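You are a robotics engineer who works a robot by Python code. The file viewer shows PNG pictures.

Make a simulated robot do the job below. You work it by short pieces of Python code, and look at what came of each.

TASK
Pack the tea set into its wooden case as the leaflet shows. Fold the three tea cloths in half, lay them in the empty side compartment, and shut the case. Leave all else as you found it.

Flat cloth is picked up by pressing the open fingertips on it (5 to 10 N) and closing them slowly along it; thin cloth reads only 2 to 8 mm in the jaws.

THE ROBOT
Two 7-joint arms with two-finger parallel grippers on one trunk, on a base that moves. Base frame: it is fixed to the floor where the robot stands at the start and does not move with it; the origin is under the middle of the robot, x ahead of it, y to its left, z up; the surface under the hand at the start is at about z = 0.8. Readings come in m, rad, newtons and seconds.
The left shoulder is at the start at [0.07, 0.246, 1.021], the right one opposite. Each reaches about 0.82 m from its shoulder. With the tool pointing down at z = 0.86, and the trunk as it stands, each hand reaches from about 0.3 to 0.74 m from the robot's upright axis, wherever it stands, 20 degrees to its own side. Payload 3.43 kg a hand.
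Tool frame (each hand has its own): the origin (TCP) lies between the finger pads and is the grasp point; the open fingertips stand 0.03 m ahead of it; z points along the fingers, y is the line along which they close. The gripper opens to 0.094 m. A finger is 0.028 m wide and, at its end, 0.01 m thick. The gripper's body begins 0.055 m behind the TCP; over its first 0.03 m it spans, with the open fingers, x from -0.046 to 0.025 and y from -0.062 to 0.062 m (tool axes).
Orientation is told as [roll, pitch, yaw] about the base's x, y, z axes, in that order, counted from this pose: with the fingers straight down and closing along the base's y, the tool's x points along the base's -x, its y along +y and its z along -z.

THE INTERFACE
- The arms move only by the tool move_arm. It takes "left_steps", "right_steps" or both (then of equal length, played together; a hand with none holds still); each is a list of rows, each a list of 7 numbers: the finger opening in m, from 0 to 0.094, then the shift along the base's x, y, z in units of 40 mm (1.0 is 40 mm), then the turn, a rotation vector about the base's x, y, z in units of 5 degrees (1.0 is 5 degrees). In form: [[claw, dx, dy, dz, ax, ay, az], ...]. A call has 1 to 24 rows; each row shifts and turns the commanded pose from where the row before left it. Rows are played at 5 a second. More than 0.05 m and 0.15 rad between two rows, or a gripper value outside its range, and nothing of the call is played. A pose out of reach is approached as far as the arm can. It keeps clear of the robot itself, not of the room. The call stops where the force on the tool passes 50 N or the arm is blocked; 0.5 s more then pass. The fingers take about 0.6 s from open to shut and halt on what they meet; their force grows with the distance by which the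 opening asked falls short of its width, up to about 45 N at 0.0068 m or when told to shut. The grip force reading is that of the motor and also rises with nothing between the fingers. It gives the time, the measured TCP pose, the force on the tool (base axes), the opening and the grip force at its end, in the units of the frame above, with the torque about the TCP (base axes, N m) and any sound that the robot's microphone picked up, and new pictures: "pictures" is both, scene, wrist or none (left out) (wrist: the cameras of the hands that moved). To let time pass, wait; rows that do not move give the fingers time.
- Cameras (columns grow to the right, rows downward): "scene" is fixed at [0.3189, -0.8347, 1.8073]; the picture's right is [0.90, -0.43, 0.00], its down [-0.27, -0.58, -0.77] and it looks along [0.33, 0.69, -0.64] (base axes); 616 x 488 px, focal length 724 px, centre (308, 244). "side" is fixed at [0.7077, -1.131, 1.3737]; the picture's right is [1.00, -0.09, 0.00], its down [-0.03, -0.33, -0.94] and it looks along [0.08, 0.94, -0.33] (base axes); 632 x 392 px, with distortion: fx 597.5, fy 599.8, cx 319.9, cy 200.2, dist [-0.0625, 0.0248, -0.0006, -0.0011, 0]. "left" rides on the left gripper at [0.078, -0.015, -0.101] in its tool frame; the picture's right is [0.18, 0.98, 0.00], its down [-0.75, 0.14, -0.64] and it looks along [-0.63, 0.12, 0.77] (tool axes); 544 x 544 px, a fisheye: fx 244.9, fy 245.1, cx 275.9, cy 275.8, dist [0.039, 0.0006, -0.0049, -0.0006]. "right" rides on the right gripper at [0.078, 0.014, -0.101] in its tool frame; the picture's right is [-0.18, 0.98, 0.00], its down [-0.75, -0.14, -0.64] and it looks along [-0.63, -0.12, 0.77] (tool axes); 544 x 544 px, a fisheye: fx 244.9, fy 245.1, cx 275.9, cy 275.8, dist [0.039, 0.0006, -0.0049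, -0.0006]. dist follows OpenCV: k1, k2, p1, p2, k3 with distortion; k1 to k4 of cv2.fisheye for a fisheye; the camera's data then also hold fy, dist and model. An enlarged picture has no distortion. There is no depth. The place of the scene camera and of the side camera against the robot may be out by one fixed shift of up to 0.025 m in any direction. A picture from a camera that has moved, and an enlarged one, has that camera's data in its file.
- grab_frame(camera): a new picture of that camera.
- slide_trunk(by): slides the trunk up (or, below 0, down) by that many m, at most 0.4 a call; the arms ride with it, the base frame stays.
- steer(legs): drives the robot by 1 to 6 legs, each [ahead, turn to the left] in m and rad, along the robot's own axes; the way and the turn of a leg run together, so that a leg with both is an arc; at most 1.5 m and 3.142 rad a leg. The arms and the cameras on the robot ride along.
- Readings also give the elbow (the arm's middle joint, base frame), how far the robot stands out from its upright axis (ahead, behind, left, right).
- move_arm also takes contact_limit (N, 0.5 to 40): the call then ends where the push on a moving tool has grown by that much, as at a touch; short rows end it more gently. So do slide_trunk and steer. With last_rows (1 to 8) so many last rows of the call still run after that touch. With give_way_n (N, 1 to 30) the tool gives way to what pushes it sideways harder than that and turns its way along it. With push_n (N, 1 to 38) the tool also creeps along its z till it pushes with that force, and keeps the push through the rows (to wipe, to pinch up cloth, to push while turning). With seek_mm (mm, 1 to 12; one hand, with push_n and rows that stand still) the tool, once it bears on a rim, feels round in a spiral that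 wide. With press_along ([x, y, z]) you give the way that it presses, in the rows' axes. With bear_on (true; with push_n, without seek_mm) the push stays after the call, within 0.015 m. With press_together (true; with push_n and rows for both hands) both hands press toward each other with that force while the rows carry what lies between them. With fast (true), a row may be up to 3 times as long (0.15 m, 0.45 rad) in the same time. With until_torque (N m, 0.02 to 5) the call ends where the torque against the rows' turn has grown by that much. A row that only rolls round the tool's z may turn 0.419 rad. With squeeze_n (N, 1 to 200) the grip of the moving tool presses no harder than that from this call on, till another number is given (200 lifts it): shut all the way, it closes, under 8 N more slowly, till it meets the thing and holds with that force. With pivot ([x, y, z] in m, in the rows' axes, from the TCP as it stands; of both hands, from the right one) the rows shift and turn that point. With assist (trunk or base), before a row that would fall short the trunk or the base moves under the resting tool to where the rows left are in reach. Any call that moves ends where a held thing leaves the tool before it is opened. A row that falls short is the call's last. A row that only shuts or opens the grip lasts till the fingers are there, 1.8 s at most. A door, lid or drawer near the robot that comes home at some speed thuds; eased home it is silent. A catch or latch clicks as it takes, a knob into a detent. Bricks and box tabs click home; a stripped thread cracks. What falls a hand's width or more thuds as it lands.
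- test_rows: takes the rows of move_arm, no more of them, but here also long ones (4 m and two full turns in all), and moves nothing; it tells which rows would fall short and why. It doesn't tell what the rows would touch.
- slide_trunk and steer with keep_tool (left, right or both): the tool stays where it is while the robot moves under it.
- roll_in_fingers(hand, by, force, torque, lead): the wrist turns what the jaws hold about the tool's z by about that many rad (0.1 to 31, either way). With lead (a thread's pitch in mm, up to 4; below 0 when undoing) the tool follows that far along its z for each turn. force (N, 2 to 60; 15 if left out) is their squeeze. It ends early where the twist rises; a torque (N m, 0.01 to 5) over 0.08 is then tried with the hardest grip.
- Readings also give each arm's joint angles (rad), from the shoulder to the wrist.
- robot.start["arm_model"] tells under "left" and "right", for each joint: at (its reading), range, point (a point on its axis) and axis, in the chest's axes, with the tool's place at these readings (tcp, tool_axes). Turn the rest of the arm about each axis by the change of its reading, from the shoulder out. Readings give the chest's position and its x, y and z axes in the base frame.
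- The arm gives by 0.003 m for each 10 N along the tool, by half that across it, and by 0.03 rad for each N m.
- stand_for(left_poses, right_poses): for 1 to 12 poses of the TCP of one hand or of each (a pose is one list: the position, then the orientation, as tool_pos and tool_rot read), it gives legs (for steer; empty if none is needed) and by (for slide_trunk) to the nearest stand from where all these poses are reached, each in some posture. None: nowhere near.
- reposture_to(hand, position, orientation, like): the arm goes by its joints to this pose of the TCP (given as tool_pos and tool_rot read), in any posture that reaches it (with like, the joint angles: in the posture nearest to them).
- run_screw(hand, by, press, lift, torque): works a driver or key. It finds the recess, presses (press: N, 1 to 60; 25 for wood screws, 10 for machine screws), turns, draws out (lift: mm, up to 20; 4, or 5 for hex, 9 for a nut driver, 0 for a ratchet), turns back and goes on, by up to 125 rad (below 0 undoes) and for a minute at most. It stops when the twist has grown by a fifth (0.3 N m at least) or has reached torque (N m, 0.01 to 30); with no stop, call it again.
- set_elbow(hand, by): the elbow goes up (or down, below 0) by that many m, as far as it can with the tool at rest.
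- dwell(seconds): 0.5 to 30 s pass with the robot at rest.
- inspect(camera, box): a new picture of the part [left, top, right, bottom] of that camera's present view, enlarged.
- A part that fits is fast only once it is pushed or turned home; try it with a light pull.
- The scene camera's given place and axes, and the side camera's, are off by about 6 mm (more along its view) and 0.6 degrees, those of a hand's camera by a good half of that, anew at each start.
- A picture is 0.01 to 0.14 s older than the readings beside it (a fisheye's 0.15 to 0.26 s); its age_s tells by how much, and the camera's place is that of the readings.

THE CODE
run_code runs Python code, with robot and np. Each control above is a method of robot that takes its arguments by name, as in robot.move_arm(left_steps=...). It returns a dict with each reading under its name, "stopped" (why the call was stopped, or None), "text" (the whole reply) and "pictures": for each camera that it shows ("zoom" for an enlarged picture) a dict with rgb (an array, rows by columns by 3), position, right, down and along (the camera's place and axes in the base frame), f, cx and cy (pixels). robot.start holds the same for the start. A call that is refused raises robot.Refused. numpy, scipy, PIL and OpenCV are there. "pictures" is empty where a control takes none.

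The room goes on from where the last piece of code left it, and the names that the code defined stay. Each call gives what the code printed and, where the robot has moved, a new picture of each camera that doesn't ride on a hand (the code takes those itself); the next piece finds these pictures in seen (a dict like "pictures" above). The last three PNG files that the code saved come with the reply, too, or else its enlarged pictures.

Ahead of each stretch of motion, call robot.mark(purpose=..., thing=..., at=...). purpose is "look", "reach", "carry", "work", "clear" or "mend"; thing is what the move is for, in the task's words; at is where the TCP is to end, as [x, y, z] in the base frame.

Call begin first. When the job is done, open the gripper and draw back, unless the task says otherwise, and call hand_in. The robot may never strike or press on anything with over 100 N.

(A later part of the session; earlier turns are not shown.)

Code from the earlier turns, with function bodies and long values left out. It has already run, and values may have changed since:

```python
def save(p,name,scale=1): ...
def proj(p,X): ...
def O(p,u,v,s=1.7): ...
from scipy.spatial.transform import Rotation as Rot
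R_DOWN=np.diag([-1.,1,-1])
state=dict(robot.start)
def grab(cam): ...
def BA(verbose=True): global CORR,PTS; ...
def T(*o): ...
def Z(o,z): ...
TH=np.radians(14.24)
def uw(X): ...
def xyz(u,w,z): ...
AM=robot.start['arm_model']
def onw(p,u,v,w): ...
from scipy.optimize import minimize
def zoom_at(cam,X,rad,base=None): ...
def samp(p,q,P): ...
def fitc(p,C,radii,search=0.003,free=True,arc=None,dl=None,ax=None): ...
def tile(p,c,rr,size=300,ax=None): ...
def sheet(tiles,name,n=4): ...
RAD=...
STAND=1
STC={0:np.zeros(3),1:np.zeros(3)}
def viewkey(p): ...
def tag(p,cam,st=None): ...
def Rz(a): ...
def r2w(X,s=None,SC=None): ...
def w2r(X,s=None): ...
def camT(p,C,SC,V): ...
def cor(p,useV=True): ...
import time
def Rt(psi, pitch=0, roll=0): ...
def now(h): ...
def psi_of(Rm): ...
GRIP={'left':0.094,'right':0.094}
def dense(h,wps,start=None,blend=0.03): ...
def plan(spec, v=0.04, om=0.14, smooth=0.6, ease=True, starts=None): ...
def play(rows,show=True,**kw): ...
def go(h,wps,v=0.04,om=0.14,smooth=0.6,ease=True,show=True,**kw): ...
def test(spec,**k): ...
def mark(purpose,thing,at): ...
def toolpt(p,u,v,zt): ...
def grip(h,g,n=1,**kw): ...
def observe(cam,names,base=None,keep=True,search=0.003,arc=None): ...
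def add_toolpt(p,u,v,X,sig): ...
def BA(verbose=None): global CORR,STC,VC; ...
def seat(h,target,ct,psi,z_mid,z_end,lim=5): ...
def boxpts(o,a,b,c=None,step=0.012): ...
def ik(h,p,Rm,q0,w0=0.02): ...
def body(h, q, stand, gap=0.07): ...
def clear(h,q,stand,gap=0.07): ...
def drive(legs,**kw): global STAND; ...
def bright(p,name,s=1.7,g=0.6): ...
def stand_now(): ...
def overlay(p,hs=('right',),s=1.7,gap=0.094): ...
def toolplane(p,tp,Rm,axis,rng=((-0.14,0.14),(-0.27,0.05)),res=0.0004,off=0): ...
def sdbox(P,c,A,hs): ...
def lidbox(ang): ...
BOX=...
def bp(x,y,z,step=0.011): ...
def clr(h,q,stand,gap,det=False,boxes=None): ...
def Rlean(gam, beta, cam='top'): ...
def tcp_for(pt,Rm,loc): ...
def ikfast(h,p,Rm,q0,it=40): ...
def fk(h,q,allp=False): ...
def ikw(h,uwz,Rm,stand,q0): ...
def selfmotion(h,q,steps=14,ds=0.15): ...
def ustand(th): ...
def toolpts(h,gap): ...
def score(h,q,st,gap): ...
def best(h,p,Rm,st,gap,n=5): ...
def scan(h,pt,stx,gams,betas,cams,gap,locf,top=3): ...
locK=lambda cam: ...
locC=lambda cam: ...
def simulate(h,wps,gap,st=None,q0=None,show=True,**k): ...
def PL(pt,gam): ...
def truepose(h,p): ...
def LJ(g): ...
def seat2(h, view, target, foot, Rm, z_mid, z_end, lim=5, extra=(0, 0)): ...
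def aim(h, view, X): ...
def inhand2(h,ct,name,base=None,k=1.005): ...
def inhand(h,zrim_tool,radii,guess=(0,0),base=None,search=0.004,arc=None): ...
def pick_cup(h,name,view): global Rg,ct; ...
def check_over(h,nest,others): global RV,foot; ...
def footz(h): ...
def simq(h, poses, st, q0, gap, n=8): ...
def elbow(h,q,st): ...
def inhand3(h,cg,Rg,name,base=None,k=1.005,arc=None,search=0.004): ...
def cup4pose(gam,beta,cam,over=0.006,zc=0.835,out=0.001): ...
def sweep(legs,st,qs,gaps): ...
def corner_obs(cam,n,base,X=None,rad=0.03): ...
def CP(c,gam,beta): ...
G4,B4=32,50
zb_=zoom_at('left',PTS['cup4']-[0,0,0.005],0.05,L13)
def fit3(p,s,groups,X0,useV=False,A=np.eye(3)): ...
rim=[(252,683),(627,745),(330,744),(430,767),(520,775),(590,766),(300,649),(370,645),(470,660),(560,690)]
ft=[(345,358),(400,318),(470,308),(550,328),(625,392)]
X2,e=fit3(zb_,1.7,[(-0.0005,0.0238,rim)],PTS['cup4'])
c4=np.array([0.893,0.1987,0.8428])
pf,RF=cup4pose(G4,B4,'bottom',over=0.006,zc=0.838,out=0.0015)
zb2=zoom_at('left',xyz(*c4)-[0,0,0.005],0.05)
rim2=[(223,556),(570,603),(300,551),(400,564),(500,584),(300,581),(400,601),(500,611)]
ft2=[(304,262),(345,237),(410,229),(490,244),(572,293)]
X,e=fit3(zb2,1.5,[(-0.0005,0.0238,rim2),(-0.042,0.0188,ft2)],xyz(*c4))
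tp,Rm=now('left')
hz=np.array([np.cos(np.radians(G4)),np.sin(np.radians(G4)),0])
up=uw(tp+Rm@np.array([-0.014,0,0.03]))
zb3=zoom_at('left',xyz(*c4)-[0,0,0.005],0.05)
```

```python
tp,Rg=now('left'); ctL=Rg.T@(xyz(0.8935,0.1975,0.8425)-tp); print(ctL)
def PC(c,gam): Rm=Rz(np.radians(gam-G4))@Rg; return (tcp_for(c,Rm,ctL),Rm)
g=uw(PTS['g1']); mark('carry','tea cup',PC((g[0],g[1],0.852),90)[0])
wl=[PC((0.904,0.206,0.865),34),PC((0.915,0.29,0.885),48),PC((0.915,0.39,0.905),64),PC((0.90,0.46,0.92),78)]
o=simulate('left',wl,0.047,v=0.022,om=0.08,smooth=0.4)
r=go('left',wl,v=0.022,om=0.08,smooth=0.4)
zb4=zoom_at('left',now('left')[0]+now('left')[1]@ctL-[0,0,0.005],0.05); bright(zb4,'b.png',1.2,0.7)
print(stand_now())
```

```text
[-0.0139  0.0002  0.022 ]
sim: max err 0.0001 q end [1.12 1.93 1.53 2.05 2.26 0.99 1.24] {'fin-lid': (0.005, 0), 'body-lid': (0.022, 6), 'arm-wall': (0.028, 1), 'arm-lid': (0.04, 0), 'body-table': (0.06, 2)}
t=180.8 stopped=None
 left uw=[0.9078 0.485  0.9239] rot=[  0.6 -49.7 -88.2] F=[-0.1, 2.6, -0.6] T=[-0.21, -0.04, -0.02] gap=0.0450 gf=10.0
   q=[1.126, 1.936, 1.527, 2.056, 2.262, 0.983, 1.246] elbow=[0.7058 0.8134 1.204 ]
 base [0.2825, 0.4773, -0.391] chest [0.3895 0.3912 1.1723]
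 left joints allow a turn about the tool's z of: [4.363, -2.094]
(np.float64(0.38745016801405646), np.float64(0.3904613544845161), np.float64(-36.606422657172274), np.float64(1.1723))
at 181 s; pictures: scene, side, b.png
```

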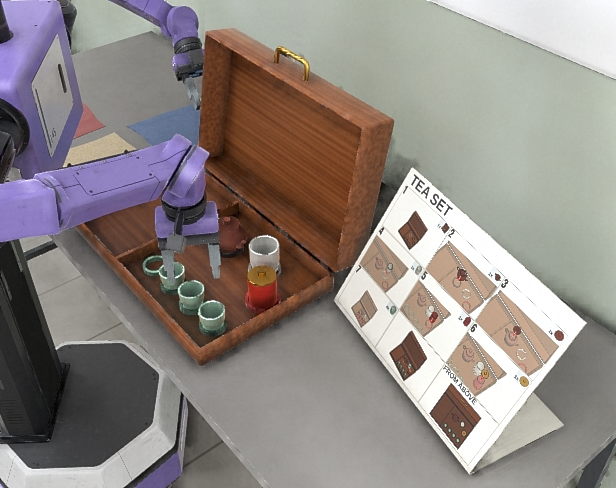

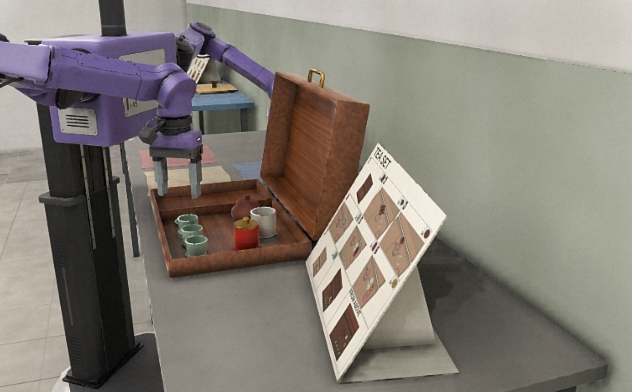

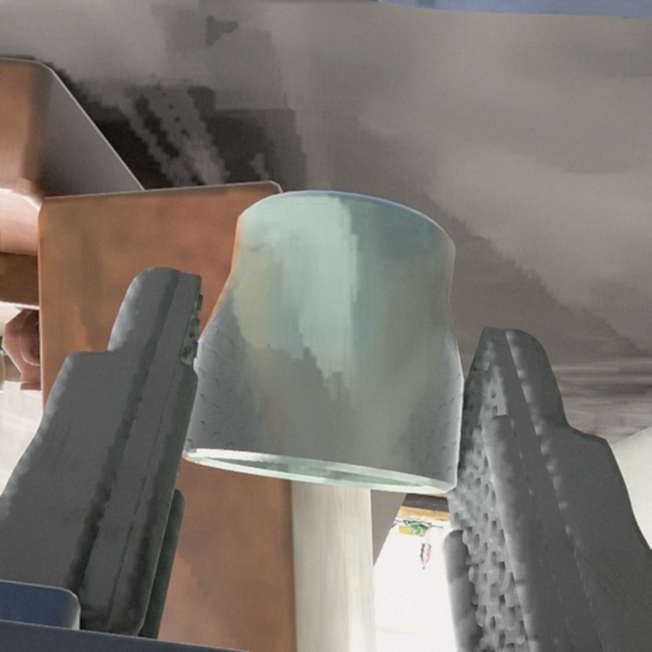

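```python
BOX['case']=(np.array([0.6375,0.113,0.804]),np.eye(3),np.array([0.1525,0.244,0.005]))
BOX['wL']=(np.array([0.6375,0.3515,0.818]),np.eye(3),np.array([0.1525,0.0055,0.02]))
BOX['wN']=(np.array([0.490,0.113,0.818]),np.eye(3),np.array([0.0055,0.244,0.02]))
BOX['wF']=(np.array([0.785,0.113,0.818]),np.eye(3),np.array([0.0055,0.244,0.02]))
BOX['div']=(np.array([0.6375,0.179,0.818]),np.eye(3),np.array([0.1525,0.0045,0.018]))
BOX['pot']=(np.array([0.696,0.092,0.845]),np.eye(3),np.array([0.039,0.064,0.037]))
def armpts(h,q,stand,gap=0.05):
    tcp,Rm,pts,axs=fk(h,q,True); A=Rz(np.radians(stand[2])); o=np.array([stand[0],stand[1],stand[3]]); cy=0.014 if h=='right' else -0.015
    S=[pts[1]+t*(pts[3]-pts[1]) for t in np.linspace(0,1,7)]+[pts[3]+t*(pts[5]-pts[3]) for t in np.linspace(0.08,1,14)]+[tcp+Rm@[0,0,z] for z in(-0.115,-0.135,-0.16)]
    rad=[0.05]*6+[0.062]+[0.05]*4+[0.042]*9+[0.05]+[0.038]*3
    S+=[tcp+Rm@[x,y,-0.078] for x,y in((0,-0.04),(0,0),(0,0.04),(-0.025,-0.015),(-0.025,0.015))]+[tcp+Rm@[0.084,cy,-0.108]]; rad+=[0.033]*3+[0.028]*2+[0.027]
    return np.array(S)@A.T+o,np.array(rad)
def armarm(ql,qr,st):
    A,ra=armpts('left',ql,st); B,rb=armpts('right',qr,st); return float((np.linalg.norm(A[:,None]-B[None],axis=2)-ra[:,None]-rb[None]).min())
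def jmargin(h,q): rg=np.array(AM[h]['range']); return float(np.minimum(q-rg[:,0],rg[:,1]-q)[[0,1,2,4,5,6]].min())
QL0=np.array([1.4,0.8,1.2,1.3,1.3,1.5,2.2]); QR0=np.array([1.6,0.4,1.1,1.5,-1.2,-1.4,1.4])
def pair(st,pl_,pr_,Rm):
    ql_,el=ikw('left',pl_,Rm,st,QL0); qr_,er=ikw('right',pr_,Rm,st,QR0)
    if max(el,er)>1e-3: return 'X(%.2f,%.2f)'%(el,er)
    D={**{'l'+k:v for k,v in clr('left',ql_,st,0.03,True).items()},**{'r'+k:v for k,v in clr('right',qr_,st,0.03,True).items()}}
    D={k:v for k,v in D.items() if 'fin' not in k}; k=min(D,key=D.get)
    return 'aa%.2f j%.1f/%.1f q4 %.1f/%.1f %s%.2f'%(armarm(ql_,qr_,st),jmargin('left',ql_),jmargin('right',qr_),ql_[3],qr_[3],k,D[k])
def both(st,uc,w,z,Rm=None): return pair(st,(uc+0.097,w,z),(uc-0.097,w,z),Rt(0) if Rm is None else Rm)
for stx in[(0.20,0.53,-36,1.17),(0.20,0.53,-20,1.17),(0.22,0.515,-25,1.17),(0.25,0.49,-20,1.17),(0.25,0.49,-10,1.17),(0.25,0.49,0,1.17),(0.22,0.515,5,1.17),(0.25,0.49,12,1.17)]:
    print(stx); print('  yel',both(stx,0.604,0.535,0.83),'|',both(stx,0.604,0.535,1.0),'\n  red',both(stx,0.604,0.825,0.83),'|',both(stx,0.604,0.825,1.0),'\n  box',both(stx,0.6375,0.20,0.96),'|',both(stx,0.6375,0.325,0.845,Rt(0,0,-25)))
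for stx in[(0.33,0.48,-10,1.17),(0.36,0.48,0,1.17),(0.33,0.47,-20,1.17),(0.36,0.5,-10,1.17)]: print(stx,'blue',both(stx,0.894,0.535,0.83),'|',both(stx,0.894,0.535,1.0))
```

```text
(0.2, 0.53, -36, 1.17)
  yel X(0.17,0.00) | X(0.16,0.00) 
  red X(0.00,0.32) | X(0.00,0.28) 
  box X(0.07,0.00) | X(0.16,0.00)
(0.2, 0.53, -20, 1.17)
  yel X(0.03,0.00) | X(0.03,0.00) 
  red X(0.10,0.25) | X(0.02,0.23) 
  box X(0.12,0.00) | X(0.10,0.00)
(0.22, 0.515, -25, 1.17)
  yel X(0.07,0.00) | X(0.04,0.00) 
  red X(0.00,0.29) | X(0.00,0.26) 
  box X(0.08,0.00) | X(0.11,0.00)
(0.25, 0.49, -20, 1.17)
  yel X(0.05,0.00) | X(0.05,0.00) 
  red X(0.00,0.29) | X(0.00,0.26) 
  box X(0.05,0.00) | X(0.09,0.00)
(0.25, 0.49, -10, 1.17)
  yel aa0.04 j0.0/0.3 q4 1.9/1.9 larm-table0.06 | X(0.03,0.00) 
  red X(0.09,0.24) | X(0.03,0.22) 
  box X(0.13,0.00) | X(0.07,0.00)
(0.25, 0.49, 0, 1.17)
  yel aa0.04 j0.0/0.4 q4 1.7/2.0 larm-table0.07 | X(0.01,0.00) 
  red X(0.03,0.16) | X(0.03,0.16) 
  box X(0.23,0.03) | X(0.05,0.00)
(0.22, 0.515, 5, 1.17)
  yel aa0.04 j0.0/0.6 q4 1.4/2.1 larm-table0.09 | aa0.04 j0.0/0.7 q4 1.5/2.2 rarm-chest0.10 
  red X(0.00,0.10) | X(0.01,0.09) 
  box X(0.36,0.02) | X(0.10,0.00)
(0.25, 0.49, 12, 1.17)
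  yel aa0.04 j0.0/0.4 q4 1.5/2.2 rarm-chest0.08 | aa0.04 j0.0/0.5 q4 1.6/2.3 rarm-chest0.08 
  red X(0.00,0.09) | X(0.01,0.08) 
  box X(0.35,0.08) | X(0.12,0.00)
(0.33, 0.48, -10, 1.17) blue X(0.02,0.00) | X(0.01,0.00)
(0.36, 0.48, 0, 1.17) blue X(0.03,0.00) | X(0.01,0.00)
(0.33, 0.47, -20, 1.17) blue X(0.02,0.04) | X(0.00,0.02)
(0.36, 0.5, -10, 1.17) blue X(0.01,0.00) | X(0.00,0.00)
at 181 s; pictures: none, as the robot has not moved
```

```python
def ikfast(h,p,Rm,q0,it=40):
    rg=np.array(AM[h]['range']); lo,hi=rg[:,0]+.02,rg[:,1]-.02; q=np.clip(np.array(q0,float),lo,hi)
    for i in range(it):
        t,Rr,pts,axs=fk(h,q,True); e=np.r_[p-t,0.2*Rot.from_matrix(Rm@Rr.T).as_rotvec()]
        if np.abs(e).max()<1e-4: break
        J=np.vstack([np.cross(axs,t-pts).T,0.2*axs.T]); dq=J.T@np.linalg.solve(J@J.T+2e-4*np.eye(6),e)
        blk=((q<=lo+1e-6)&(dq<0))|((q>=hi-1e-6)&(dq>0))
        if blk.any(): J=J*(~blk); dq=J.T@np.linalg.solve(J@J.T+2e-4*np.eye(6),e)
        q=np.clip(q+dq*min(1,0.4/max(1e-9,np.abs(dq).max())),lo,hi)
    return q,np.abs(e).max()
def sols(h,p,Rm,st):
    sg=1 if h=='left' else -1; out=[]
    for q0 in([1.5,0.5,1.0,1.4,sg*1.3,sg*1.4,0],[1.9,0.2,0.5,1.5,sg*0.8,sg*0.8,2.0],[1.9,0.2,0.5,1.5,sg*0.8,sg*0.8,-2.0],[1.2,1.0,1.6,1.6,sg*1.4,sg*1.7,1.5],[1.2,1.0,1.6,1.6,sg*1.4,sg*1.7,-1.5]):
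        q,e=ikw(h,p,Rm,st,q0)
        if e<5e-4 and q[5]*sg>0: return [x for x in selfmotion(h,q,6,0.4) if x[5]*sg>0.25]
    return []
def sc1(h,q,st):
    D={k:v for k,v in clr(h,q,st,0.03,True).items() if 'fin' not in k}
    return min(min(D.values(),default=0.06),0.15*jmargin(h,q),(q[3]-0.3)*0.15,(2.5-q[3])*0.2)
def pair(st,pl_,pr_,Rl,Rr):
    A=[(sc1('left',q,st),q) for q in sols('left',pl_,Rl,st)]; B=[(sc1('right',q,st),q) for q in sols('right',pr_,Rr,st)]
    if not A or not B: return -0.99 if not A else -0.88,None,None
    A=sorted(A,key=lambda x:-x[0])[:4];B=sorted(B,key=lambda x:-x[0])[:4]
    return max(((min(a,b,armarm(qa,qb,st)),qa,qb) for a,qa in A for b,qb in B),key=lambda x:x[0])
HS=0.097
def pairpose(c,z,phi,lean=0,roll=0):
    d=np.array([np.cos(np.radians(phi)),np.sin(np.radians(phi)),0]); C=np.array([c[0],c[1],z])
    tilt=Rz(TH+np.radians(phi))@Rot.from_euler('y',-lean,degrees=True).as_matrix()@Rot.from_euler('x',roll,degrees=True).as_matrix()
    Rl=tilt@Rz(np.pi)@R_DOWN; Rr=tilt@R_DOWN; tip=[0,0,0.03]
    return tcp_for(C+HS*d,Rl,tip),tcp_for(C-HS*d,Rr,tip),Rl,Rr
t0=time.time(); s0=stand_now()
for d in(0.16,0.24,0.32):
    ax=(s0[0]-d*np.cos(np.radians(s0[2])),s0[1]-d*np.sin(np.radians(s0[2])))
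    for th in(-45,-36,-22,-8,8,25):
        stx=(ax[0],ax[1],th,1.17); f=lambda *a,**k:'%5.2f'%pair(stx,*pairpose(*a,**k))[0]
        print(np.round(stx[:3],2),'box',f((0.6375,0.20),0.93,0,15),f((0.6375,0.32),0.818,0,15,-20),'| yel u',f((0.604,0.535),0.8,0),f((0.604,0.535),0.97,0),'w',f((0.604,0.535),0.8,90),f((0.604,0.535),0.97,90),'| red u',f((0.604,0.825),0.8,0),'w',f((0.604,0.825),0.8,90),f((0.604,0.825),0.97,90))
print(time.time()-t0)
```

```text
[  0.26   0.49 -45.  ] box  0.03  0.01 | yel u -0.03 -0.99 w -0.99 -0.99 | red u -0.88 w -0.88 -0.99
[  0.26   0.49 -36.  ] box  0.03  0.01 | yel u -0.01 -0.01 w -0.99 -0.99 | red u -0.88 w -0.88 -0.99
[  0.26   0.49 -22.  ] box -0.88  0.01 | yel u  0.03  0.03 w -0.99 -0.99 | red u -0.88 w -0.88 -0.99
[ 0.26  0.49 -8.  ] box -0.99  0.01 | yel u  0.05  0.05 w  0.03  0.00 | red u -0.88 w -0.88 -0.88
[0.26 0.49 8.  ] box -0.99 -0.88 | yel u  0.07  0.05 w  0.06  0.04 | red u -0.88 w  0.02  0.02
[ 0.26  0.49 25.  ] box -0.99 -0.99 | yel u  0.03 -0.88 w  0.01 -0.88 | red u  0.01 w  0.08  0.08
[  0.19   0.53 -45.  ] box  0.03  0.01 | yel u  0.00 -0.88 w -0.99 -0.99 | red u -0.88 w -0.88 -0.99
[  0.19   0.53 -36.  ] box  0.03  0.01 | yel u  0.02  0.02 w  0.00 -0.99 | red u -0.88 w -0.88 -0.99
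[  0.19   0.53 -22.  ] box -0.99  0.01 | yel u  0.06  0.06 w  0.04  0.01 | red u -0.88 w -0.88 -0.88
[ 0.19  0.53 -8.  ] box -0.99  0.01 | yel u  0.09  0.09 w  0.07  0.06 | red u -0.88 w -0.88 -0.88
[0.19 0.53 8.  ] box -0.99 -0.99 | yel u  0.06  0.04 w  0.07  0.06 | red u -0.88 w  0.04  0.05
[ 0.19  0.53 25.  ] box -0.99 -0.99 | yel u -0.99 -0.99 w  0.03  0.00 | red u  0.00 w  0.09  0.09
[  0.13   0.58 -45.  ] box  0.03  0.01 | yel u -0.88 -0.88 w -0.88 -0.88 | red u -0.88 w -0.88 -0.99
[  0.13   0.58 -36.  ] box -0.99  0.01 | yel u  0.02  0.03 w  0.02  0.02 | red u -0.88 w -0.88 -0.88
[  0.13   0.58 -22.  ] box -0.99  0.01 | yel u  0.07  0.07 w  0.07  0.07 | red u -0.88 w -0.88 -0.88
[ 0.13  0.58 -8.  ] box -0.99 -0.99 | yel u  0.07  0.07 w  0.07  0.09 | red u -0.88 w -0.88 -0.88
[0.13 0.58 8.  ] box -0.99 -0.99 | yel u -0.99  0.01 w  0.07  0.09 | red u  0.01 w  0.06  0.07
[ 0.13  0.58 25.  ] box -0.99 -0.99 | yel u -0.99 -0.99 w  0.03  0.03 | red u -0.99 w  0.09  0.09
8.646007299423218
at 181 s; pictures: none, as the robot has not moved
```

```python
legs=[[-0.222,np.radians(5.5)]]
sweep(legs,stand_now(),{h:np.array(state[h+'_joint angles']) for h in('left','right')},{'left':0.047,'right':0.062})
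r=drive(legs); print(stand_now())
for ge in(70,90,105):
    wl=[PC((0.62,0.36,0.935),ge),PC((g[0]+0.004,g[1]+0.02,0.915),ge),PC((g[0],g[1],0.882),ge)]
    print(ge,end=' '); o=simulate('left',wl+[PC((g[0],g[1],0.852),ge)],0.046); print('   arm-arm',armarm(o[-1][2],np.array(state['right_joint angles']),stand_now()))
```

```text
end 0.203 0.514 -31.1 column u max 0.395 {'l:fin-lid': 0.106, 'l:body-table': 0.11, 'r:fin-wN': 0.121, 'l:body-lid': 0.147, 'l:arm-wall': 0.148}
t=182.8 stopped=None
 left uw=[0.7118 0.6593 0.9244] rot=[  0.7 -49.7 -82.7] F=[-0.6, 3.0, -0.8] T=[-0.28, -0.06, -0.01] gap=0.0450 gf=9.5
   q=[1.126, 1.934, 1.527, 2.056, 2.262, 0.984, 1.244] elbow=[0.4793 0.9658 1.204 ]
 right uw=[0.3834 0.061  0.9904] rot=[-0.1  0.3 79.9] F=[0.4, 0.1, -0.8] T=[0.01, 0.07, -0.01] gap=0.0620 gf=0.2
   q=[2.665, 1.23, 0.428, 2.267, -0.918, -1.581, -0.396] elbow=[ 0.0638 -0.0007  1.256 ]
 base [0.0762, 0.5472, -0.293] chest [0.2051 0.5151 1.1723]
(np.float64(0.20280284049669173), np.float64(0.5139526272154061), np.float64(-30.928131159319324), np.float64(1.1723))
70 sim: max err 0.0001 q end [1.12 0.34 1.56 1.53 1.22 0.63 2.68] {'fin-div': (0.004, 15), 'fin-case': (0.017, 15), 'fin-wN': (0.021, 15), 'body-case': (0.03, 15), 'body-pot': (0.043, 14)}
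   arm-arm 0.18584188806430466
90 sim: max err 0.0001 q end [0.6  0.23 2.05 1.68 0.28 1.04 2.97] {'fin-div': (0.011, 15), 'fin-wN': (0.014, 15), 'fin-case': (0.017, 15), 'body-wN': (0.017, 15), 'body-wL': (0.062, 13)}
   arm-arm 0.1708110963873478
105 sim: max err 0.0451 q end [ 0.29  0.01  2.26  1.72 -0.24  1.22  2.98] {'body-wN': (0.001, 15), 'fin-div': (0.005, 15), 'fin-wN': (0.007, 15), 'fin-case': (0.017, 15), 'arm-table': (0.047, 13)}
   arm-arm 0.15815131997645993
at 183 s; pictures: scene, side
```

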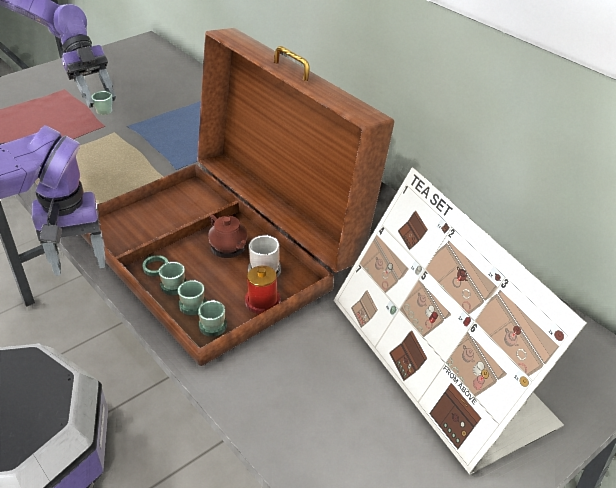

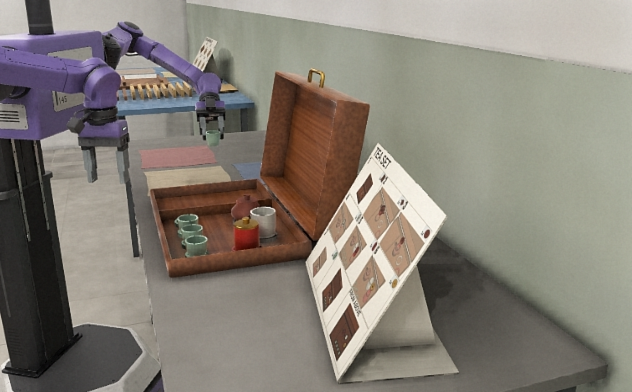

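```python
ge=80
wl=[PC((0.62,0.36,0.935),ge),PC((g[0]+0.004,g[1]+0.02,0.915),ge),PC((g[0],g[1],0.882),ge)]
r=go('left',wl,v=0.04)
PTS['held']=now('left')[0]+now('left')[1]@ctL; RAD['held']=RAD['cup1']
zS=zoom_at('scene',PTS['held']-[0,0,0.025],0.055); zD=zoom_at('side',PTS['held']-[0,0,0.025],0.055); zH=zoom_at('left',PTS['held']-[0,0,0.02],0.06)
bright(zS,'a.png',1.5,0.8); bright(zD,'b.png',1.5,0.8); bright(zH,'c.png',1.5,0.8)
```

```text
t=186.4 stopped=None
 left uw=[0.554  0.1558 0.8861] rot=[ -0.1 -49.7 -86. ] F=[-0.6, 2.9, -0.5] T=[-0.23, -0.06, 0.01] gap=0.0450 gf=9.0
   q=[0.836, 0.319, 1.906, 1.674, 0.649, 0.949, 2.871] elbow=[0.6122 0.6318 0.99  ]
 base [0.0762, 0.5472, -0.293] chest [0.2062 0.5142 1.1733]
 left joints allow a turn about the tool's z of: [6.283, -0.698]
at 186 s; pictures: scene, side, a.png, b.png, c.png
```

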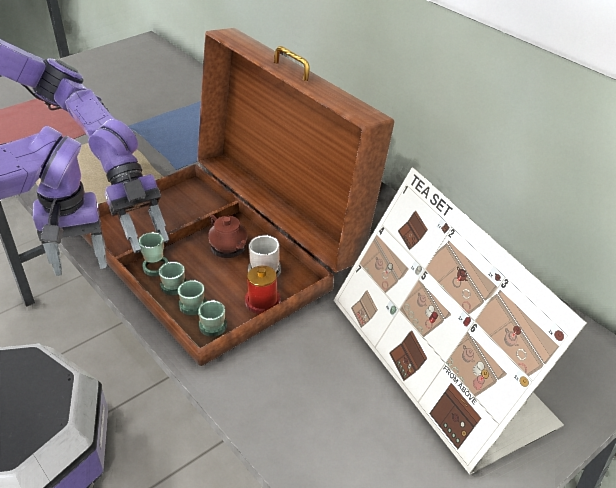

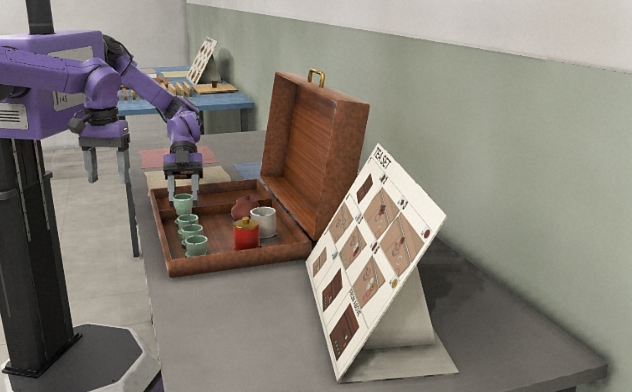

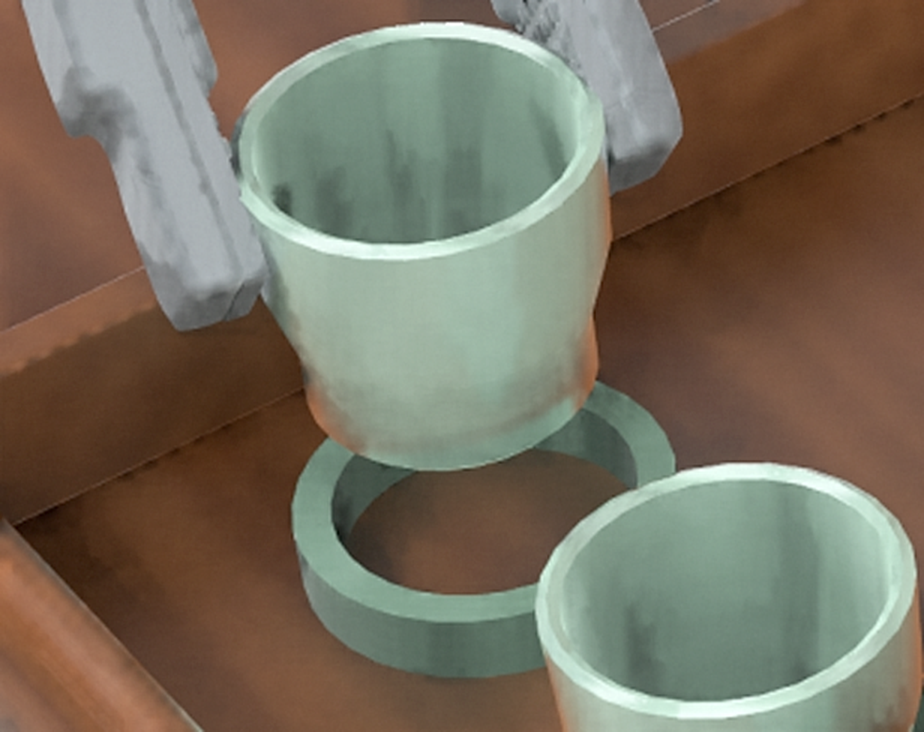

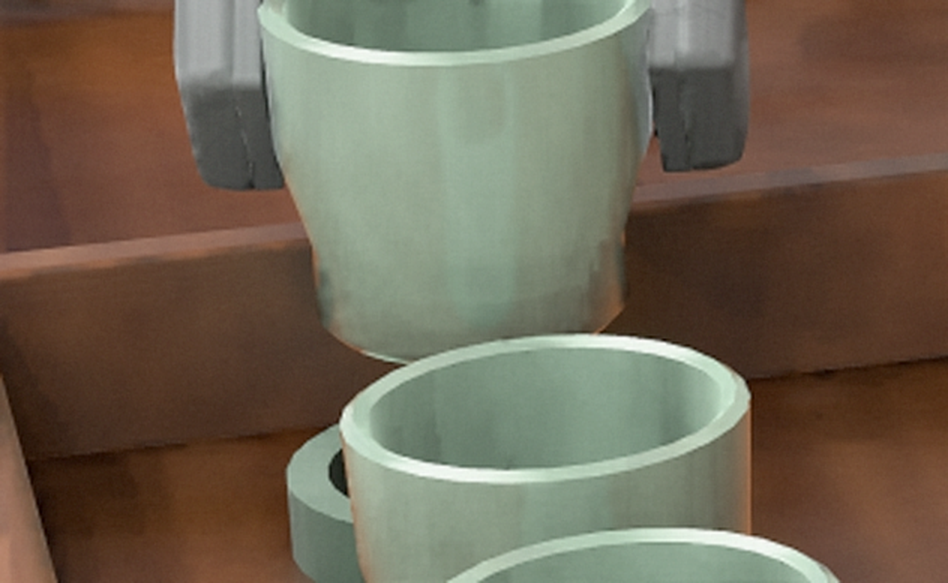

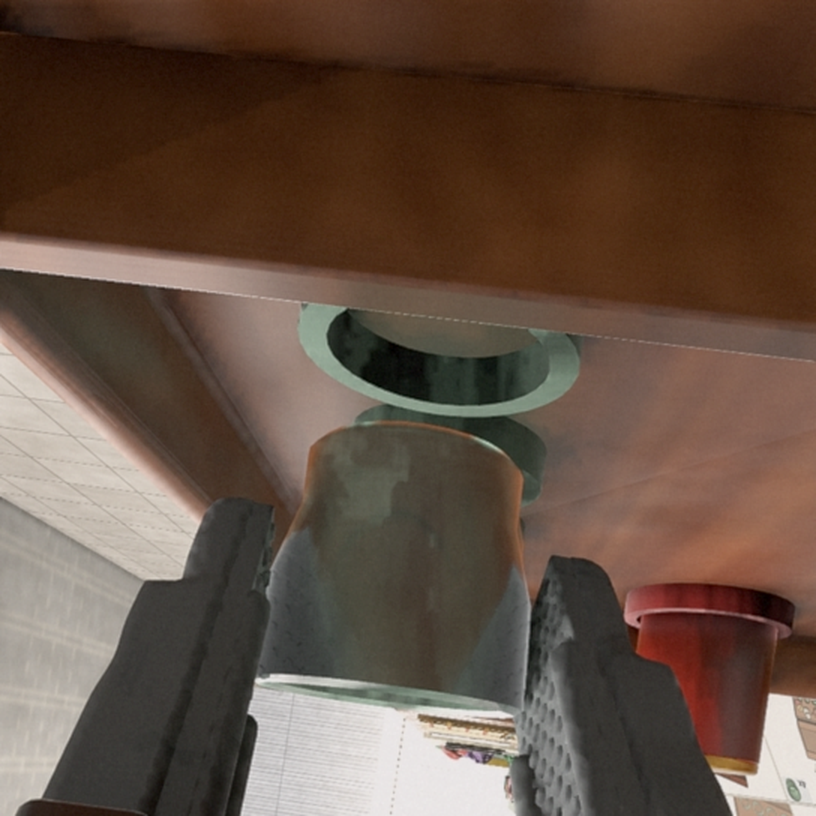

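```python
zD2=zoom_at('side',PTS['held']+[0,0,0.005],0.05)
cS,rS,s=fitc(zS,PTS['held'],RAD['cup1'],0.008); cD,rD,s=fitc(zD2,PTS['held'],RAD['cup1'],0.012)
Xr,e=T((zS,*proj(cor(zS),cS)[0]),(zD2,*proj(cor(zD2),cD)[0])); print('rim',uw(Xr),e,rS,rD,'told',uw(PTS['held']))
sheet([tile(zS,cS,rS),tile(zD2,cD,rD)],'a.png',2)
fS=[(310,405),(345,450),(400,468),(450,470),(520,452),(580,410),(597,365)]; fD=[(318,305),(340,343),(400,361),(625,295),(605,328)]
aa=np.linspace(0,2*np.pi,720); EE=np.stack([np.cos(aa),np.sin(aa),0*aa],1)
def cd_(p,s,X,rad,pts): uv=proj(cor(p),X+rad*EE); return np.linalg.norm(((np.array(pts)+.5)/s-.5)[:,None]-uv[None],axis=2).min(1)
f=lambda x:np.sum(cd_(zS,1.5,Xr+[x[0],x[1],-0.0418],0.0188,fS)**2)+np.sum(cd_(zD,1.5,Xr+[x[0],x[1],-0.0418],0.0188,fD)**2)
o=minimize(f,[0,0],method='Nelder-Mead',options=dict(initial_simplex=[[0,0],[.002,0],[0,.002]],xatol=1e-5)); Xf=Xr+[*o.x,-0.0418]; print('foot',uw(Xf),o.fun,'nest',uw(PTS['g1']))
ringo=[(298,330),(315,365),(370,398),(450,416),(520,411),(570,390),(581,365)]; ringi=[(327,335),(345,362),(400,393),(470,404),(530,395),(550,370)]
Xg,e=fit3(zH,1.5,[(0,0.025,ringo),(0,0.020,ringi)],PTS['g1']); print('hand: ring',uw(Xg),e)
Xh,e=fit3(zH,1.5,[(0,0.0188,[(310,447),(345,427),(400,421),(470,434),(522,472)]),(0.0415,0.0238,[(255,681),(517,709)])],Xf); print('hand: foot',uw(Xh),e,'foot-ring',uw(Xh-Xg),'fixed cams',uw(Xf-PTS['g1']))
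```

```text
rim [0.5475 0.1321 0.8807] [0.0001, 0.0001] [0.0207 0.0238] [0.0202 0.0245] told [0.548  0.13   0.8824]
foot [0.5472 0.1339 0.8389] 39.12296214506351 nest [0.5476 0.1309 0.8199]
hand: ring [0.5488 0.1301 0.8212] [0.4 1.3 1.2 1.  0.4 0.6 0.2 0.1 2.6 1.4 0.9 1.1 0.9]
hand: foot [0.5476 0.1299 0.8407] [1.1 2.2 0.6 1.2 0.5 1.5 2. ] foot-ring [-0.0011 -0.0001  0.0195] fixed cams [-0.0004  0.003   0.0189]
at 186 s; pictures: a.png
```

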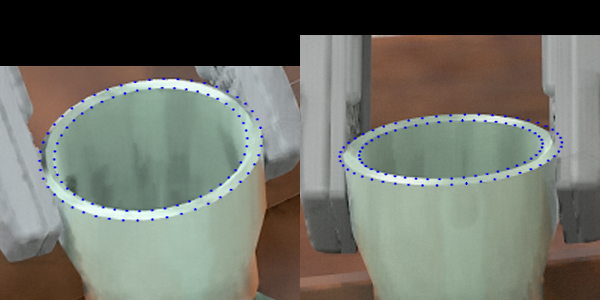

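```python
def edgepts(p,c,r,s=1): return (proj(cor(p),c+r*EE[::30])+.5)*s-.5
rimS=edgepts(zS,cS,rS.mean()); rimD=edgepts(zD2,cD,rD.mean())
zH2=zoom_at('left',PTS['held'],0.032); bright(zH2,'a.png',1.5,0.8)
def cdA(p,s,X,A,rad,pts): uv=proj(cor(p),X+rad*EE@A.T); return np.linalg.norm(((np.array(pts)+.5)/s-.5)[:,None]-uv[None],axis=2).min(1)
def f(x,det=False):
    A=Rot.from_rotvec([x[3]*10,x[4]*10,0]).as_matrix(); X=Xr+x[:3]; Fo=X-0.0418*A[:,2]
    r=np.r_[0.5*cdA(zS,1,X,A,0.02235,rimS),0.5*cdA(zD2,1,X,A,0.02235,rimD),cdA(zS,1.5,Fo,A,0.0187,fS),cdA(zD,1.5,Fo,A,0.0187,fD)]
    return (X,A,Fo,r) if det else np.sum(r**2)
o=minimize(f,np.zeros(5),method='Nelder-Mead',options=dict(initial_simplex=np.vstack([np.zeros(5),0.002*np.eye(5)]),xatol=1e-5,fatol=1e-3,maxiter=1500))
X,A,Fo,res_=f(o.x,True); print(uw(X),uw(Fo),'up',uw(A[:,2]),np.degrees(np.arccos(A[2,2])),o.fun,res_[-12:].round(1))
```

```text
[0.5476 0.1326 0.8807] [0.5471 0.1333 0.8389] up [ 0.0125 -0.0177  0.9998] 1.242324341546476 95.89158404820748 [0.8 1.1 2.4 2.4 2.6 0.4 0.8 4.6 1.3 1.3 0.1 2.4]
at 186 s; pictures: a.png
```

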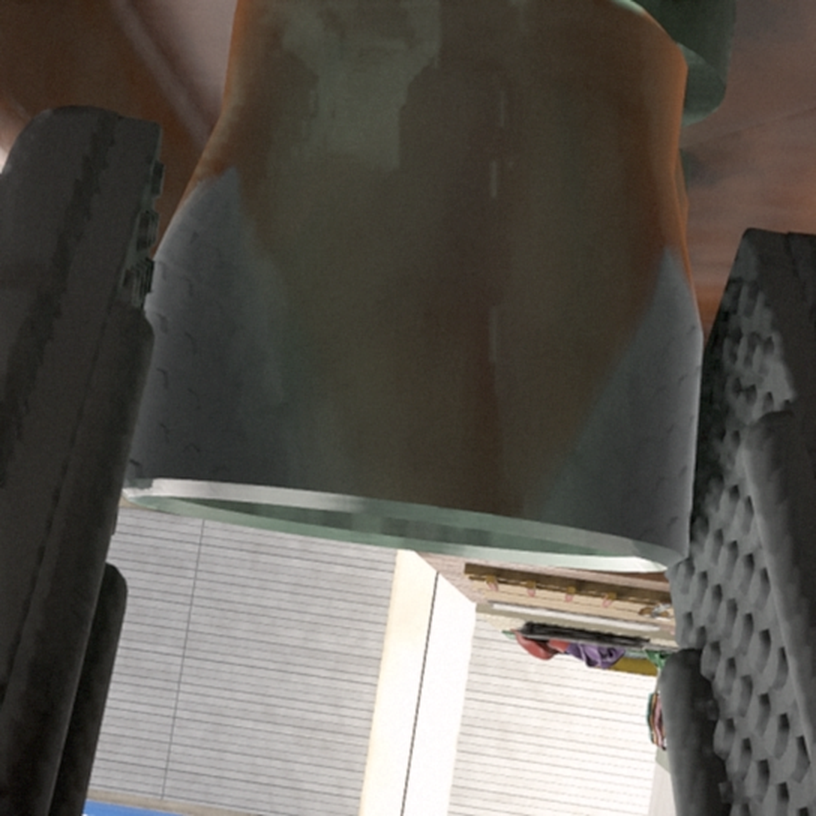

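```python
import inspect as _i
print(now('left'), now('right'))
print(stand_now())
```

```text
(array([0.4972, 0.2865, 0.8861]), array([[-0.0464,  0.9975,  0.0527],
       [ 0.6454,  0.0702, -0.7606],
       [-0.7624, -0.0013, -0.6471]])) (array([0.3566, 0.1518, 0.9897]), array([[-0.1729, -0.9849, -0.0009],
       [-0.9849,  0.1729, -0.0049],
       [ 0.005 ,  0.    , -1.    ]]))
(np.float64(0.20391712754117788), np.float64(0.5130535363509825), np.float64(-30.92264608730851), np.float64(1.1733))
at 186 s; pictures: none, as the robot has not moved
```

```python
p=uw(now('left')[0]); print(p)
d=np.array([0.0006,-0.0025,0])
mark('carry','fourth cup',p+d+[0,0,-0.029])
r=go('left',[(p+d+[0,0,-0.013],),(p+d+[0,0,-0.031],)],v=0.004,smooth=0.3,ease=False,contact_limit=5)
print(uw(now('left')[0])-p, r['stopped'])
zz=zoom_at('scene',xyz(0.5476,0.1309,0.84),0.09,'a') if False else None
```

```text
[0.5524 0.1554 0.8861]
t=188.8 stopped=stopped in row 8 (left hand): the force on the tool changed by as much as was asked; the commanded pose now lies on the row's line, as far along as the tool got
 left uw=[0.555  0.1532 0.8576] rot=[  0.  -49.7 -86.1] F=[-1.2, 3.3, 0.3] T=[-0.29, -0.13, 0.06] gap=0.0450 gf=9.4
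   q=[0.75, 0.284, 1.948, 1.611, 0.627, 0.927, 2.794] elbow=[0.5955 0.6309 0.971 ]
 base [0.0762, 0.5472, -0.293] chest [0.206  0.5142 1.1725]
 left joints allow a turn about the tool's z of: [6.283, -0.698] | stopped in row 8 (left hand): the force on the tool changed by as much as was asked; the commanded pose now lies on the row's line, as far along as the tool got
[ 0.0011 -0.0026 -0.0285] stopped in row 8 (left hand): the force on the tool changed by as much as was asked; the commanded pose now lies on the row's line, as far along as the tool got
at 189 s; pictures: scene, side
```

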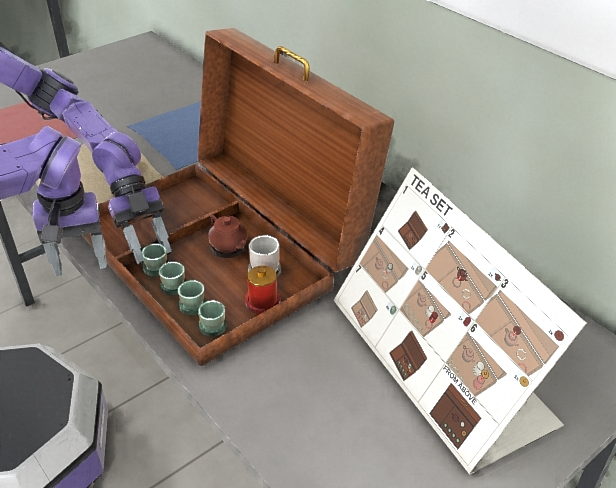

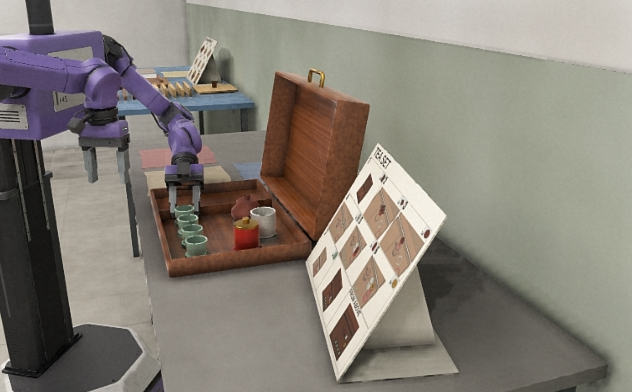

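```python
a=zoom_at('scene',xyz(0.5476,0.11,0.86),0.09); save(a,'a.png',1)
b=zoom_at('side',xyz(0.5476,0.11,0.86),0.09); save(b,'b.png',1)
print(a['rgb'].shape)
```

```text
(488, 616, 3)
at 189 s; pictures: a.png, b.png
```

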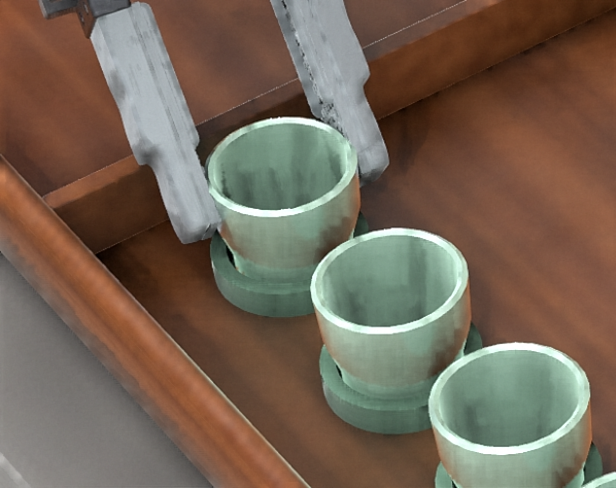

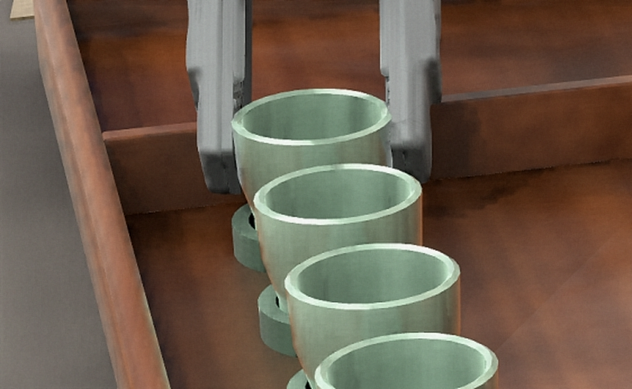

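```python
def sim2(spec,st=None,starts=None,q0=None,show=True,tag='',**k):
    st=st or stand_now(); rows=plan(spec,starts=starts,**k); Rc=Rz(STC[STAND][2])
    q={h:np.array((q0 or {}).get(h,state[h+'_joint angles']),float) for h in('left','right')}
    pose={h:((xyz(*starts[h][0]),starts[h][1]) if starts and h in starts else now(h)) for h in rows}
    worst={}; emax={h:0 for h in rows}; jm={h:9 for h in rows}; N=len(next(iter(rows.values()))); dq={h:0 for h in rows}
    for i in range(N):
        for h in rows:
            rw=rows[h][i]; p,Rm=pose[h]; p=p+Rc@rw[1:4]*0.04; Rm=Rot.from_rotvec(Rc@np.radians(rw[4:]*5)).as_matrix()@Rm; pose[h]=(p,Rm)
            qn,e=ikw(h,uw(p),Rm,st,q[h]); dq[h]=max(dq[h],np.abs(qn-q[h]).max()); q[h]=qn; emax[h]=max(emax[h],e); jm[h]=min(jm[h],jmargin(h,qn))
            for k_,v in clr(h,qn,st,rw[0],True).items():
                if v<worst.get(h[0]+':'+k_,(9,))[0]: worst[h[0]+':'+k_]=(v,i)
        v=round(armarm(q['left'],q['right'],st),3)
        if v<worst.get('armarm',(9,))[0]: worst['armarm']=(v,i)
    if show: print(tag,N,'rows; err',{h[0]:round(e,4) for h,e in emax.items()},'jm',{h[0]:round(e,2) for h,e in jm.items()},'dq',{h[0]:round(e,2) for h,e in dq.items()},'\n    q',q['left'].round(2),q['right'].round(2),'\n   ',dict(sorted(worst.items(),key=lambda kv:kv[1])[:6]))
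    return q,{h:(uw(pose[h][0]),pose[h][1],float(rows[h][-1][0])) for h in rows},worst
```

```text
at 189 s; pictures: none, as the robot has not moved
```

```python
def sim2(spec,st=None,starts=None,q0=None,show=True,tag='',**k):
    st=st or stand_now(); Rc=Rz(STC[STAND][2]); G0=dict(GRIP); s_=None
    if starts:
        s_={h:(xyz(*v[0]),v[1]) for h,v in starts.items()}
        for h,v in starts.items(): GRIP[h]=v[2]
    try: rows=plan(spec,starts=s_,**k)
    finally: GRIP.update(G0)
    q={h:np.array((q0 or {}).get(h,state[h+'_joint angles']),float) for h in('left','right')}
    pose={h:(s_[h] if s_ and h in s_ else now(h)) for h in rows}
    worst={}; emax={h:0 for h in rows}; jm={h:9 for h in rows}; N=len(next(iter(rows.values()))); dq={h:0 for h in rows}
    for i in range(N):
        for h in rows:
            rw=rows[h][i]; p,Rm=pose[h]; p=p+Rc@rw[1:4]*0.04; Rm=Rot.from_rotvec(Rc@np.radians(rw[4:]*5)).as_matrix()@Rm; pose[h]=(p,Rm)
            qn,e=ikw(h,uw(p),Rm,st,q[h]); dq[h]=max(dq[h],np.abs(qn-q[h]).max()); q[h]=qn; emax[h]=max(emax[h],e); jm[h]=min(jm[h],jmargin(h,qn))
            for k_,v in clr(h,qn,st,rw[0],True).items():
                if v<worst.get(h[0]+':'+k_,(9,))[0]: worst[h[0]+':'+k_]=(v,i)
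        v=round(armarm(q['left'],q['right'],st),3)
        if v<worst.get('armarm',(9,))[0]: worst['armarm']=(v,i)
    if show: print(tag,N,'rows; err',{h[0]:round(float(e),4) for h,e in emax.items()},'jm',{h[0]:round(float(e),2) for h,e in jm.items()},'dq',{h[0]:round(float(e),2) for h,e in dq.items()},'\n    q',q['left'].round(2),q['right'].round(2),'\n   ',dict(sorted(worst.items(),key=lambda kv:kv[1])[:6]))
    end=dict(starts or {}); end.update({h:(uw(pose[h][0]),pose[h][1],float(rows[h][-1][0])) for h in rows})
    return q,end,worst
def PP(c,z,phi,lean=0,roll=0,g=None):
    a,b,Ra,Rb=pairpose(c,z,phi,lean,roll); return (a,Ra,g),(b,Rb,g)
def spec2(L): return {'left':[x[0] for x in L],'right':[x[1] for x in L]}
cY=(0.6035,0.5345)
pL,RL=now('left'); pL=uw(pL); pR,RR_=now('right'); pR=uw(pR)
A_=PP(cY,0.86,-1.6,g=0.05); B_=PP(cY,0.805,-1.6,g=0.05)
sp={'left':[(pL+[0.002,0.012,0.03],RL,0.057),(pL+[0.01,0.07,0.09],RL,0.057),((0.66,0.45,0.96),Rlean(40,15,'bottom'),0.052),A_[0],B_[0]],
    'right':[(pR,RR_),(pR+[0,0.03,0],RR_),((0.44,0.33,0.97),30,0.055),A_[1],B_[1]]}
q,e,_=sim2(sp,tag='approach')
L=[PP(cY,0.96,-1.6,g=0),PP((0.63,0.40),0.97,0,12,g=0),PP((0.6375,0.20),0.95,0,20,g=0)]
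q,e,_=sim2(spec2(L),starts=e,q0=q,tag='carry')
L=[PP((0.6375,0.21),0.905,0,20,g=0),PP((0.6375,0.26),0.875,0,20,-10,g=0),PP((0.6375,0.305),0.82,0,20,-20,g=0)]
q,e,_=sim2(spec2(L),starts=e,q0=q,tag='lay')
```

```text
approach 19 rows; err {'l': 0.0, 'r': 0.0} jm {'l': 0.17, 'r': 0.02} dq {'l': 0.18, 'r': 0.28} 
    q [1.16 1.19 1.58 2.05 0.8  1.57 0.94] [ 1.62 -0.38  1.13  1.58 -1.16 -1.3   1.8 ] 
    {'l:fin-div': (0.018, 0), 'l:fin-case': (0.029, 0), 'l:fin-wN': (0.03, 1), 'l:body-case': (0.042, 0), 'l:body-wL': (0.051, 1), 'r:arm-chest': (0.063, 17)}
carry 14 rows; err {'l': 0.0, 'r': 0.0} jm {'l': 0.49, 'r': 0.04} dq {'l': 0.19, 'r': 0.13} 
    q [1.52 0.09 1.59 1.14 0.55 1.92 0.98] [ 1.8   0.86  1.29  2.21 -1.39 -1.37  1.25] 
    {'l:body-lid': (0.043, 8), 'r:arm-chest': (0.063, 0), 'l:fin-lid': (0.065, 12), 'l:fin-pot': (0.072, 13), 'armarm': (0.086, 13), 'l:body-handle': (0.103, 13)}
lay 6 rows; err {'l': 0.0001, 'r': 0.0001} jm {'l': 0.51, 'r': 0.56} dq {'l': 0.2, 'r': 0.22} 
    q [1.08 0.68 1.69 1.77 0.4  1.35 1.3 ] [ 1.62  0.16  1.06  2.01 -1.65 -1.67  2.05] 
    {'r:fin-case': (0.003, 5), 'l:fin-case': (0.003, 5), 'r:fin-wL': (0.015, 5), 'l:fin-wL': (0.015, 5), 'r:fin-wN': (0.02, 5), 'l:body-lid': (0.023, 4)}
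at 189 s; pictures: none, as the robot has not moved
```

```python
A_=PP(cY,0.845,-1.6,g=0.055)
sp={'left':[(pL+[0.002,0.012,0.03],RL,0.057),(pL+[0.01,0.07,0.09],RL,0.057),((0.66,0.45,0.96),Rlean(40,15,'bottom'),0.055),A_[0]],
    'right':[(pR,RR_),(pR+[0,0.03,0],RR_),((0.44,0.33,0.97),30,0.055),A_[1]]}
mark('clear','fourth cup',pL+[0.01,0.07,0.09])
r=grip('left',0.057,n=2)
a=zoom_at('side',xyz(0.5476,0.11,0.86),0.09); save(a,'a.png',1)
test(sp)
```

```text
t=189.3 stopped=None
 left uw=[0.5551 0.1531 0.8575] rot=[  0.  -49.7 -86.1] F=[-1.0, 3.0, 0.1] T=[-0.23, -0.11, 0.06] gap=0.0570 gf=0.0
   q=[0.75, 0.284, 1.948, 1.611, 0.627, 0.927, 2.794] elbow=[0.5955 0.6309 0.971 ]
 base [0.0763, 0.5472, -0.293] chest [0.2062 0.5141 1.1725]
 left_mean force: [-1.05, 3.34, 0.16] | right_mean force: [-0.23, 0.25, -0.73] | left joints allow a turn about the tool's z of: [6.283, -0.698]
17 rows: every row is in reach
at 189 s; pictures: scene, side, a.png
```

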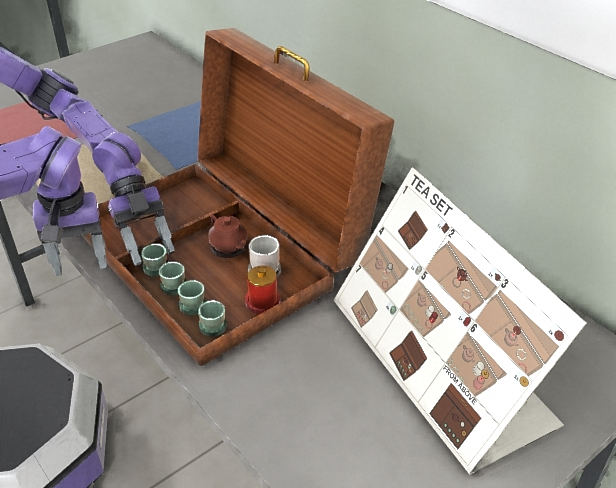

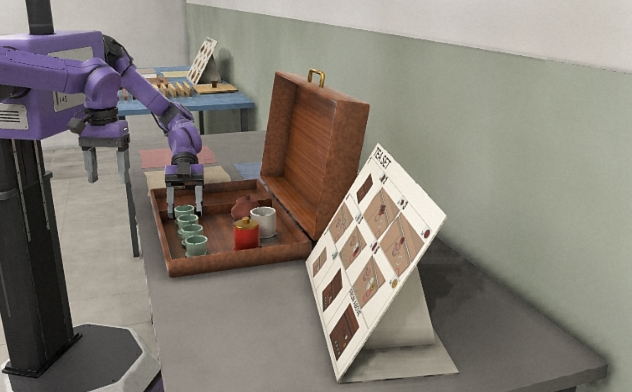

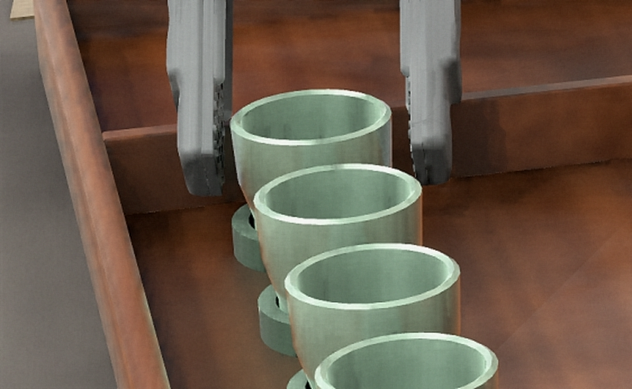

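```python
pL,RL=now('left'); pL=uw(pL)
A_=PP(cY,0.85,-1.6,g=0.055)
sp={'left':[(pL+[0.0,0.012,0.032],RL,0.057),(pL+[0.008,0.07,0.09],RL,0.057),((0.66,0.45,0.96),Rlean(40,15,'bottom'),0.055),A_[0]],
    'right':[(pR,RR_),(pR+[0,0.03,0],RR_),((0.44,0.33,0.97),30,0.055),A_[1]]}
q,e,_=sim2(sp,smooth=0.4)
mark('reach','yellow tea cloth',A_[0][0])
r=play(plan(sp,smooth=0.4))
wl=grab('left'); wr=grab('right'); bright(wl,'l.png',1.6,0.8); bright(wr,'r.png',1.6,0.8)
```

```text
17 rows; err {'l': 0.0001, 'r': 0.0001} jm {'l': 0.15, 'r': 0.02} dq {'l': 0.18, 'r': 0.3} 
    q [1.24 1.23 1.62 2.11 0.83 1.68 0.9 ] [ 1.81 -0.38  1.17  1.64 -1.01 -1.27  1.77] 
    {'l:fin-wN': (0.019, 0), 'l:fin-div': (0.021, 0), 'l:fin-case': (0.036, 0), 'l:body-wL': (0.046, 0), 'l:fin-pot': (0.063, 1), 'r:arm-chest': (0.063, 16)}
t=195.2 stopped=None
 left uw=[0.703  0.5327 0.8804] rot=[   0.3    0.  -167.2] F=[0.3, -0.5, -0.1] T=[0.07, 0.04, 0.01] gap=0.0542 gf=0.0
   q=[1.229, 1.236, 1.63, 2.11, 0.831, 1.677, 0.901] elbow=[0.6285 0.8546 1.133 ]
 right uw=[0.5092 0.5387 0.8827] rot=[ 0.   0.1 12.4] F=[-0.6, -0.2, -0.5] T=[0.03, -0.08, -0.01] gap=0.0558 gf=0.1
   q=[1.496, -0.283, 1.332, 1.642, -1.173, -1.625, 1.92] elbow=[0.4255 0.2211 1.145 ]
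 base [0.0762, 0.5472, -0.293] chest [0.2064 0.5144 1.1727]
 left joints allow a turn about the tool's z of: [4.014, -2.443] | right joints allow a turn about the tool's z of: [1.222, -5.061]
at 195 s; pictures: scene, side, l.png, r.png
```

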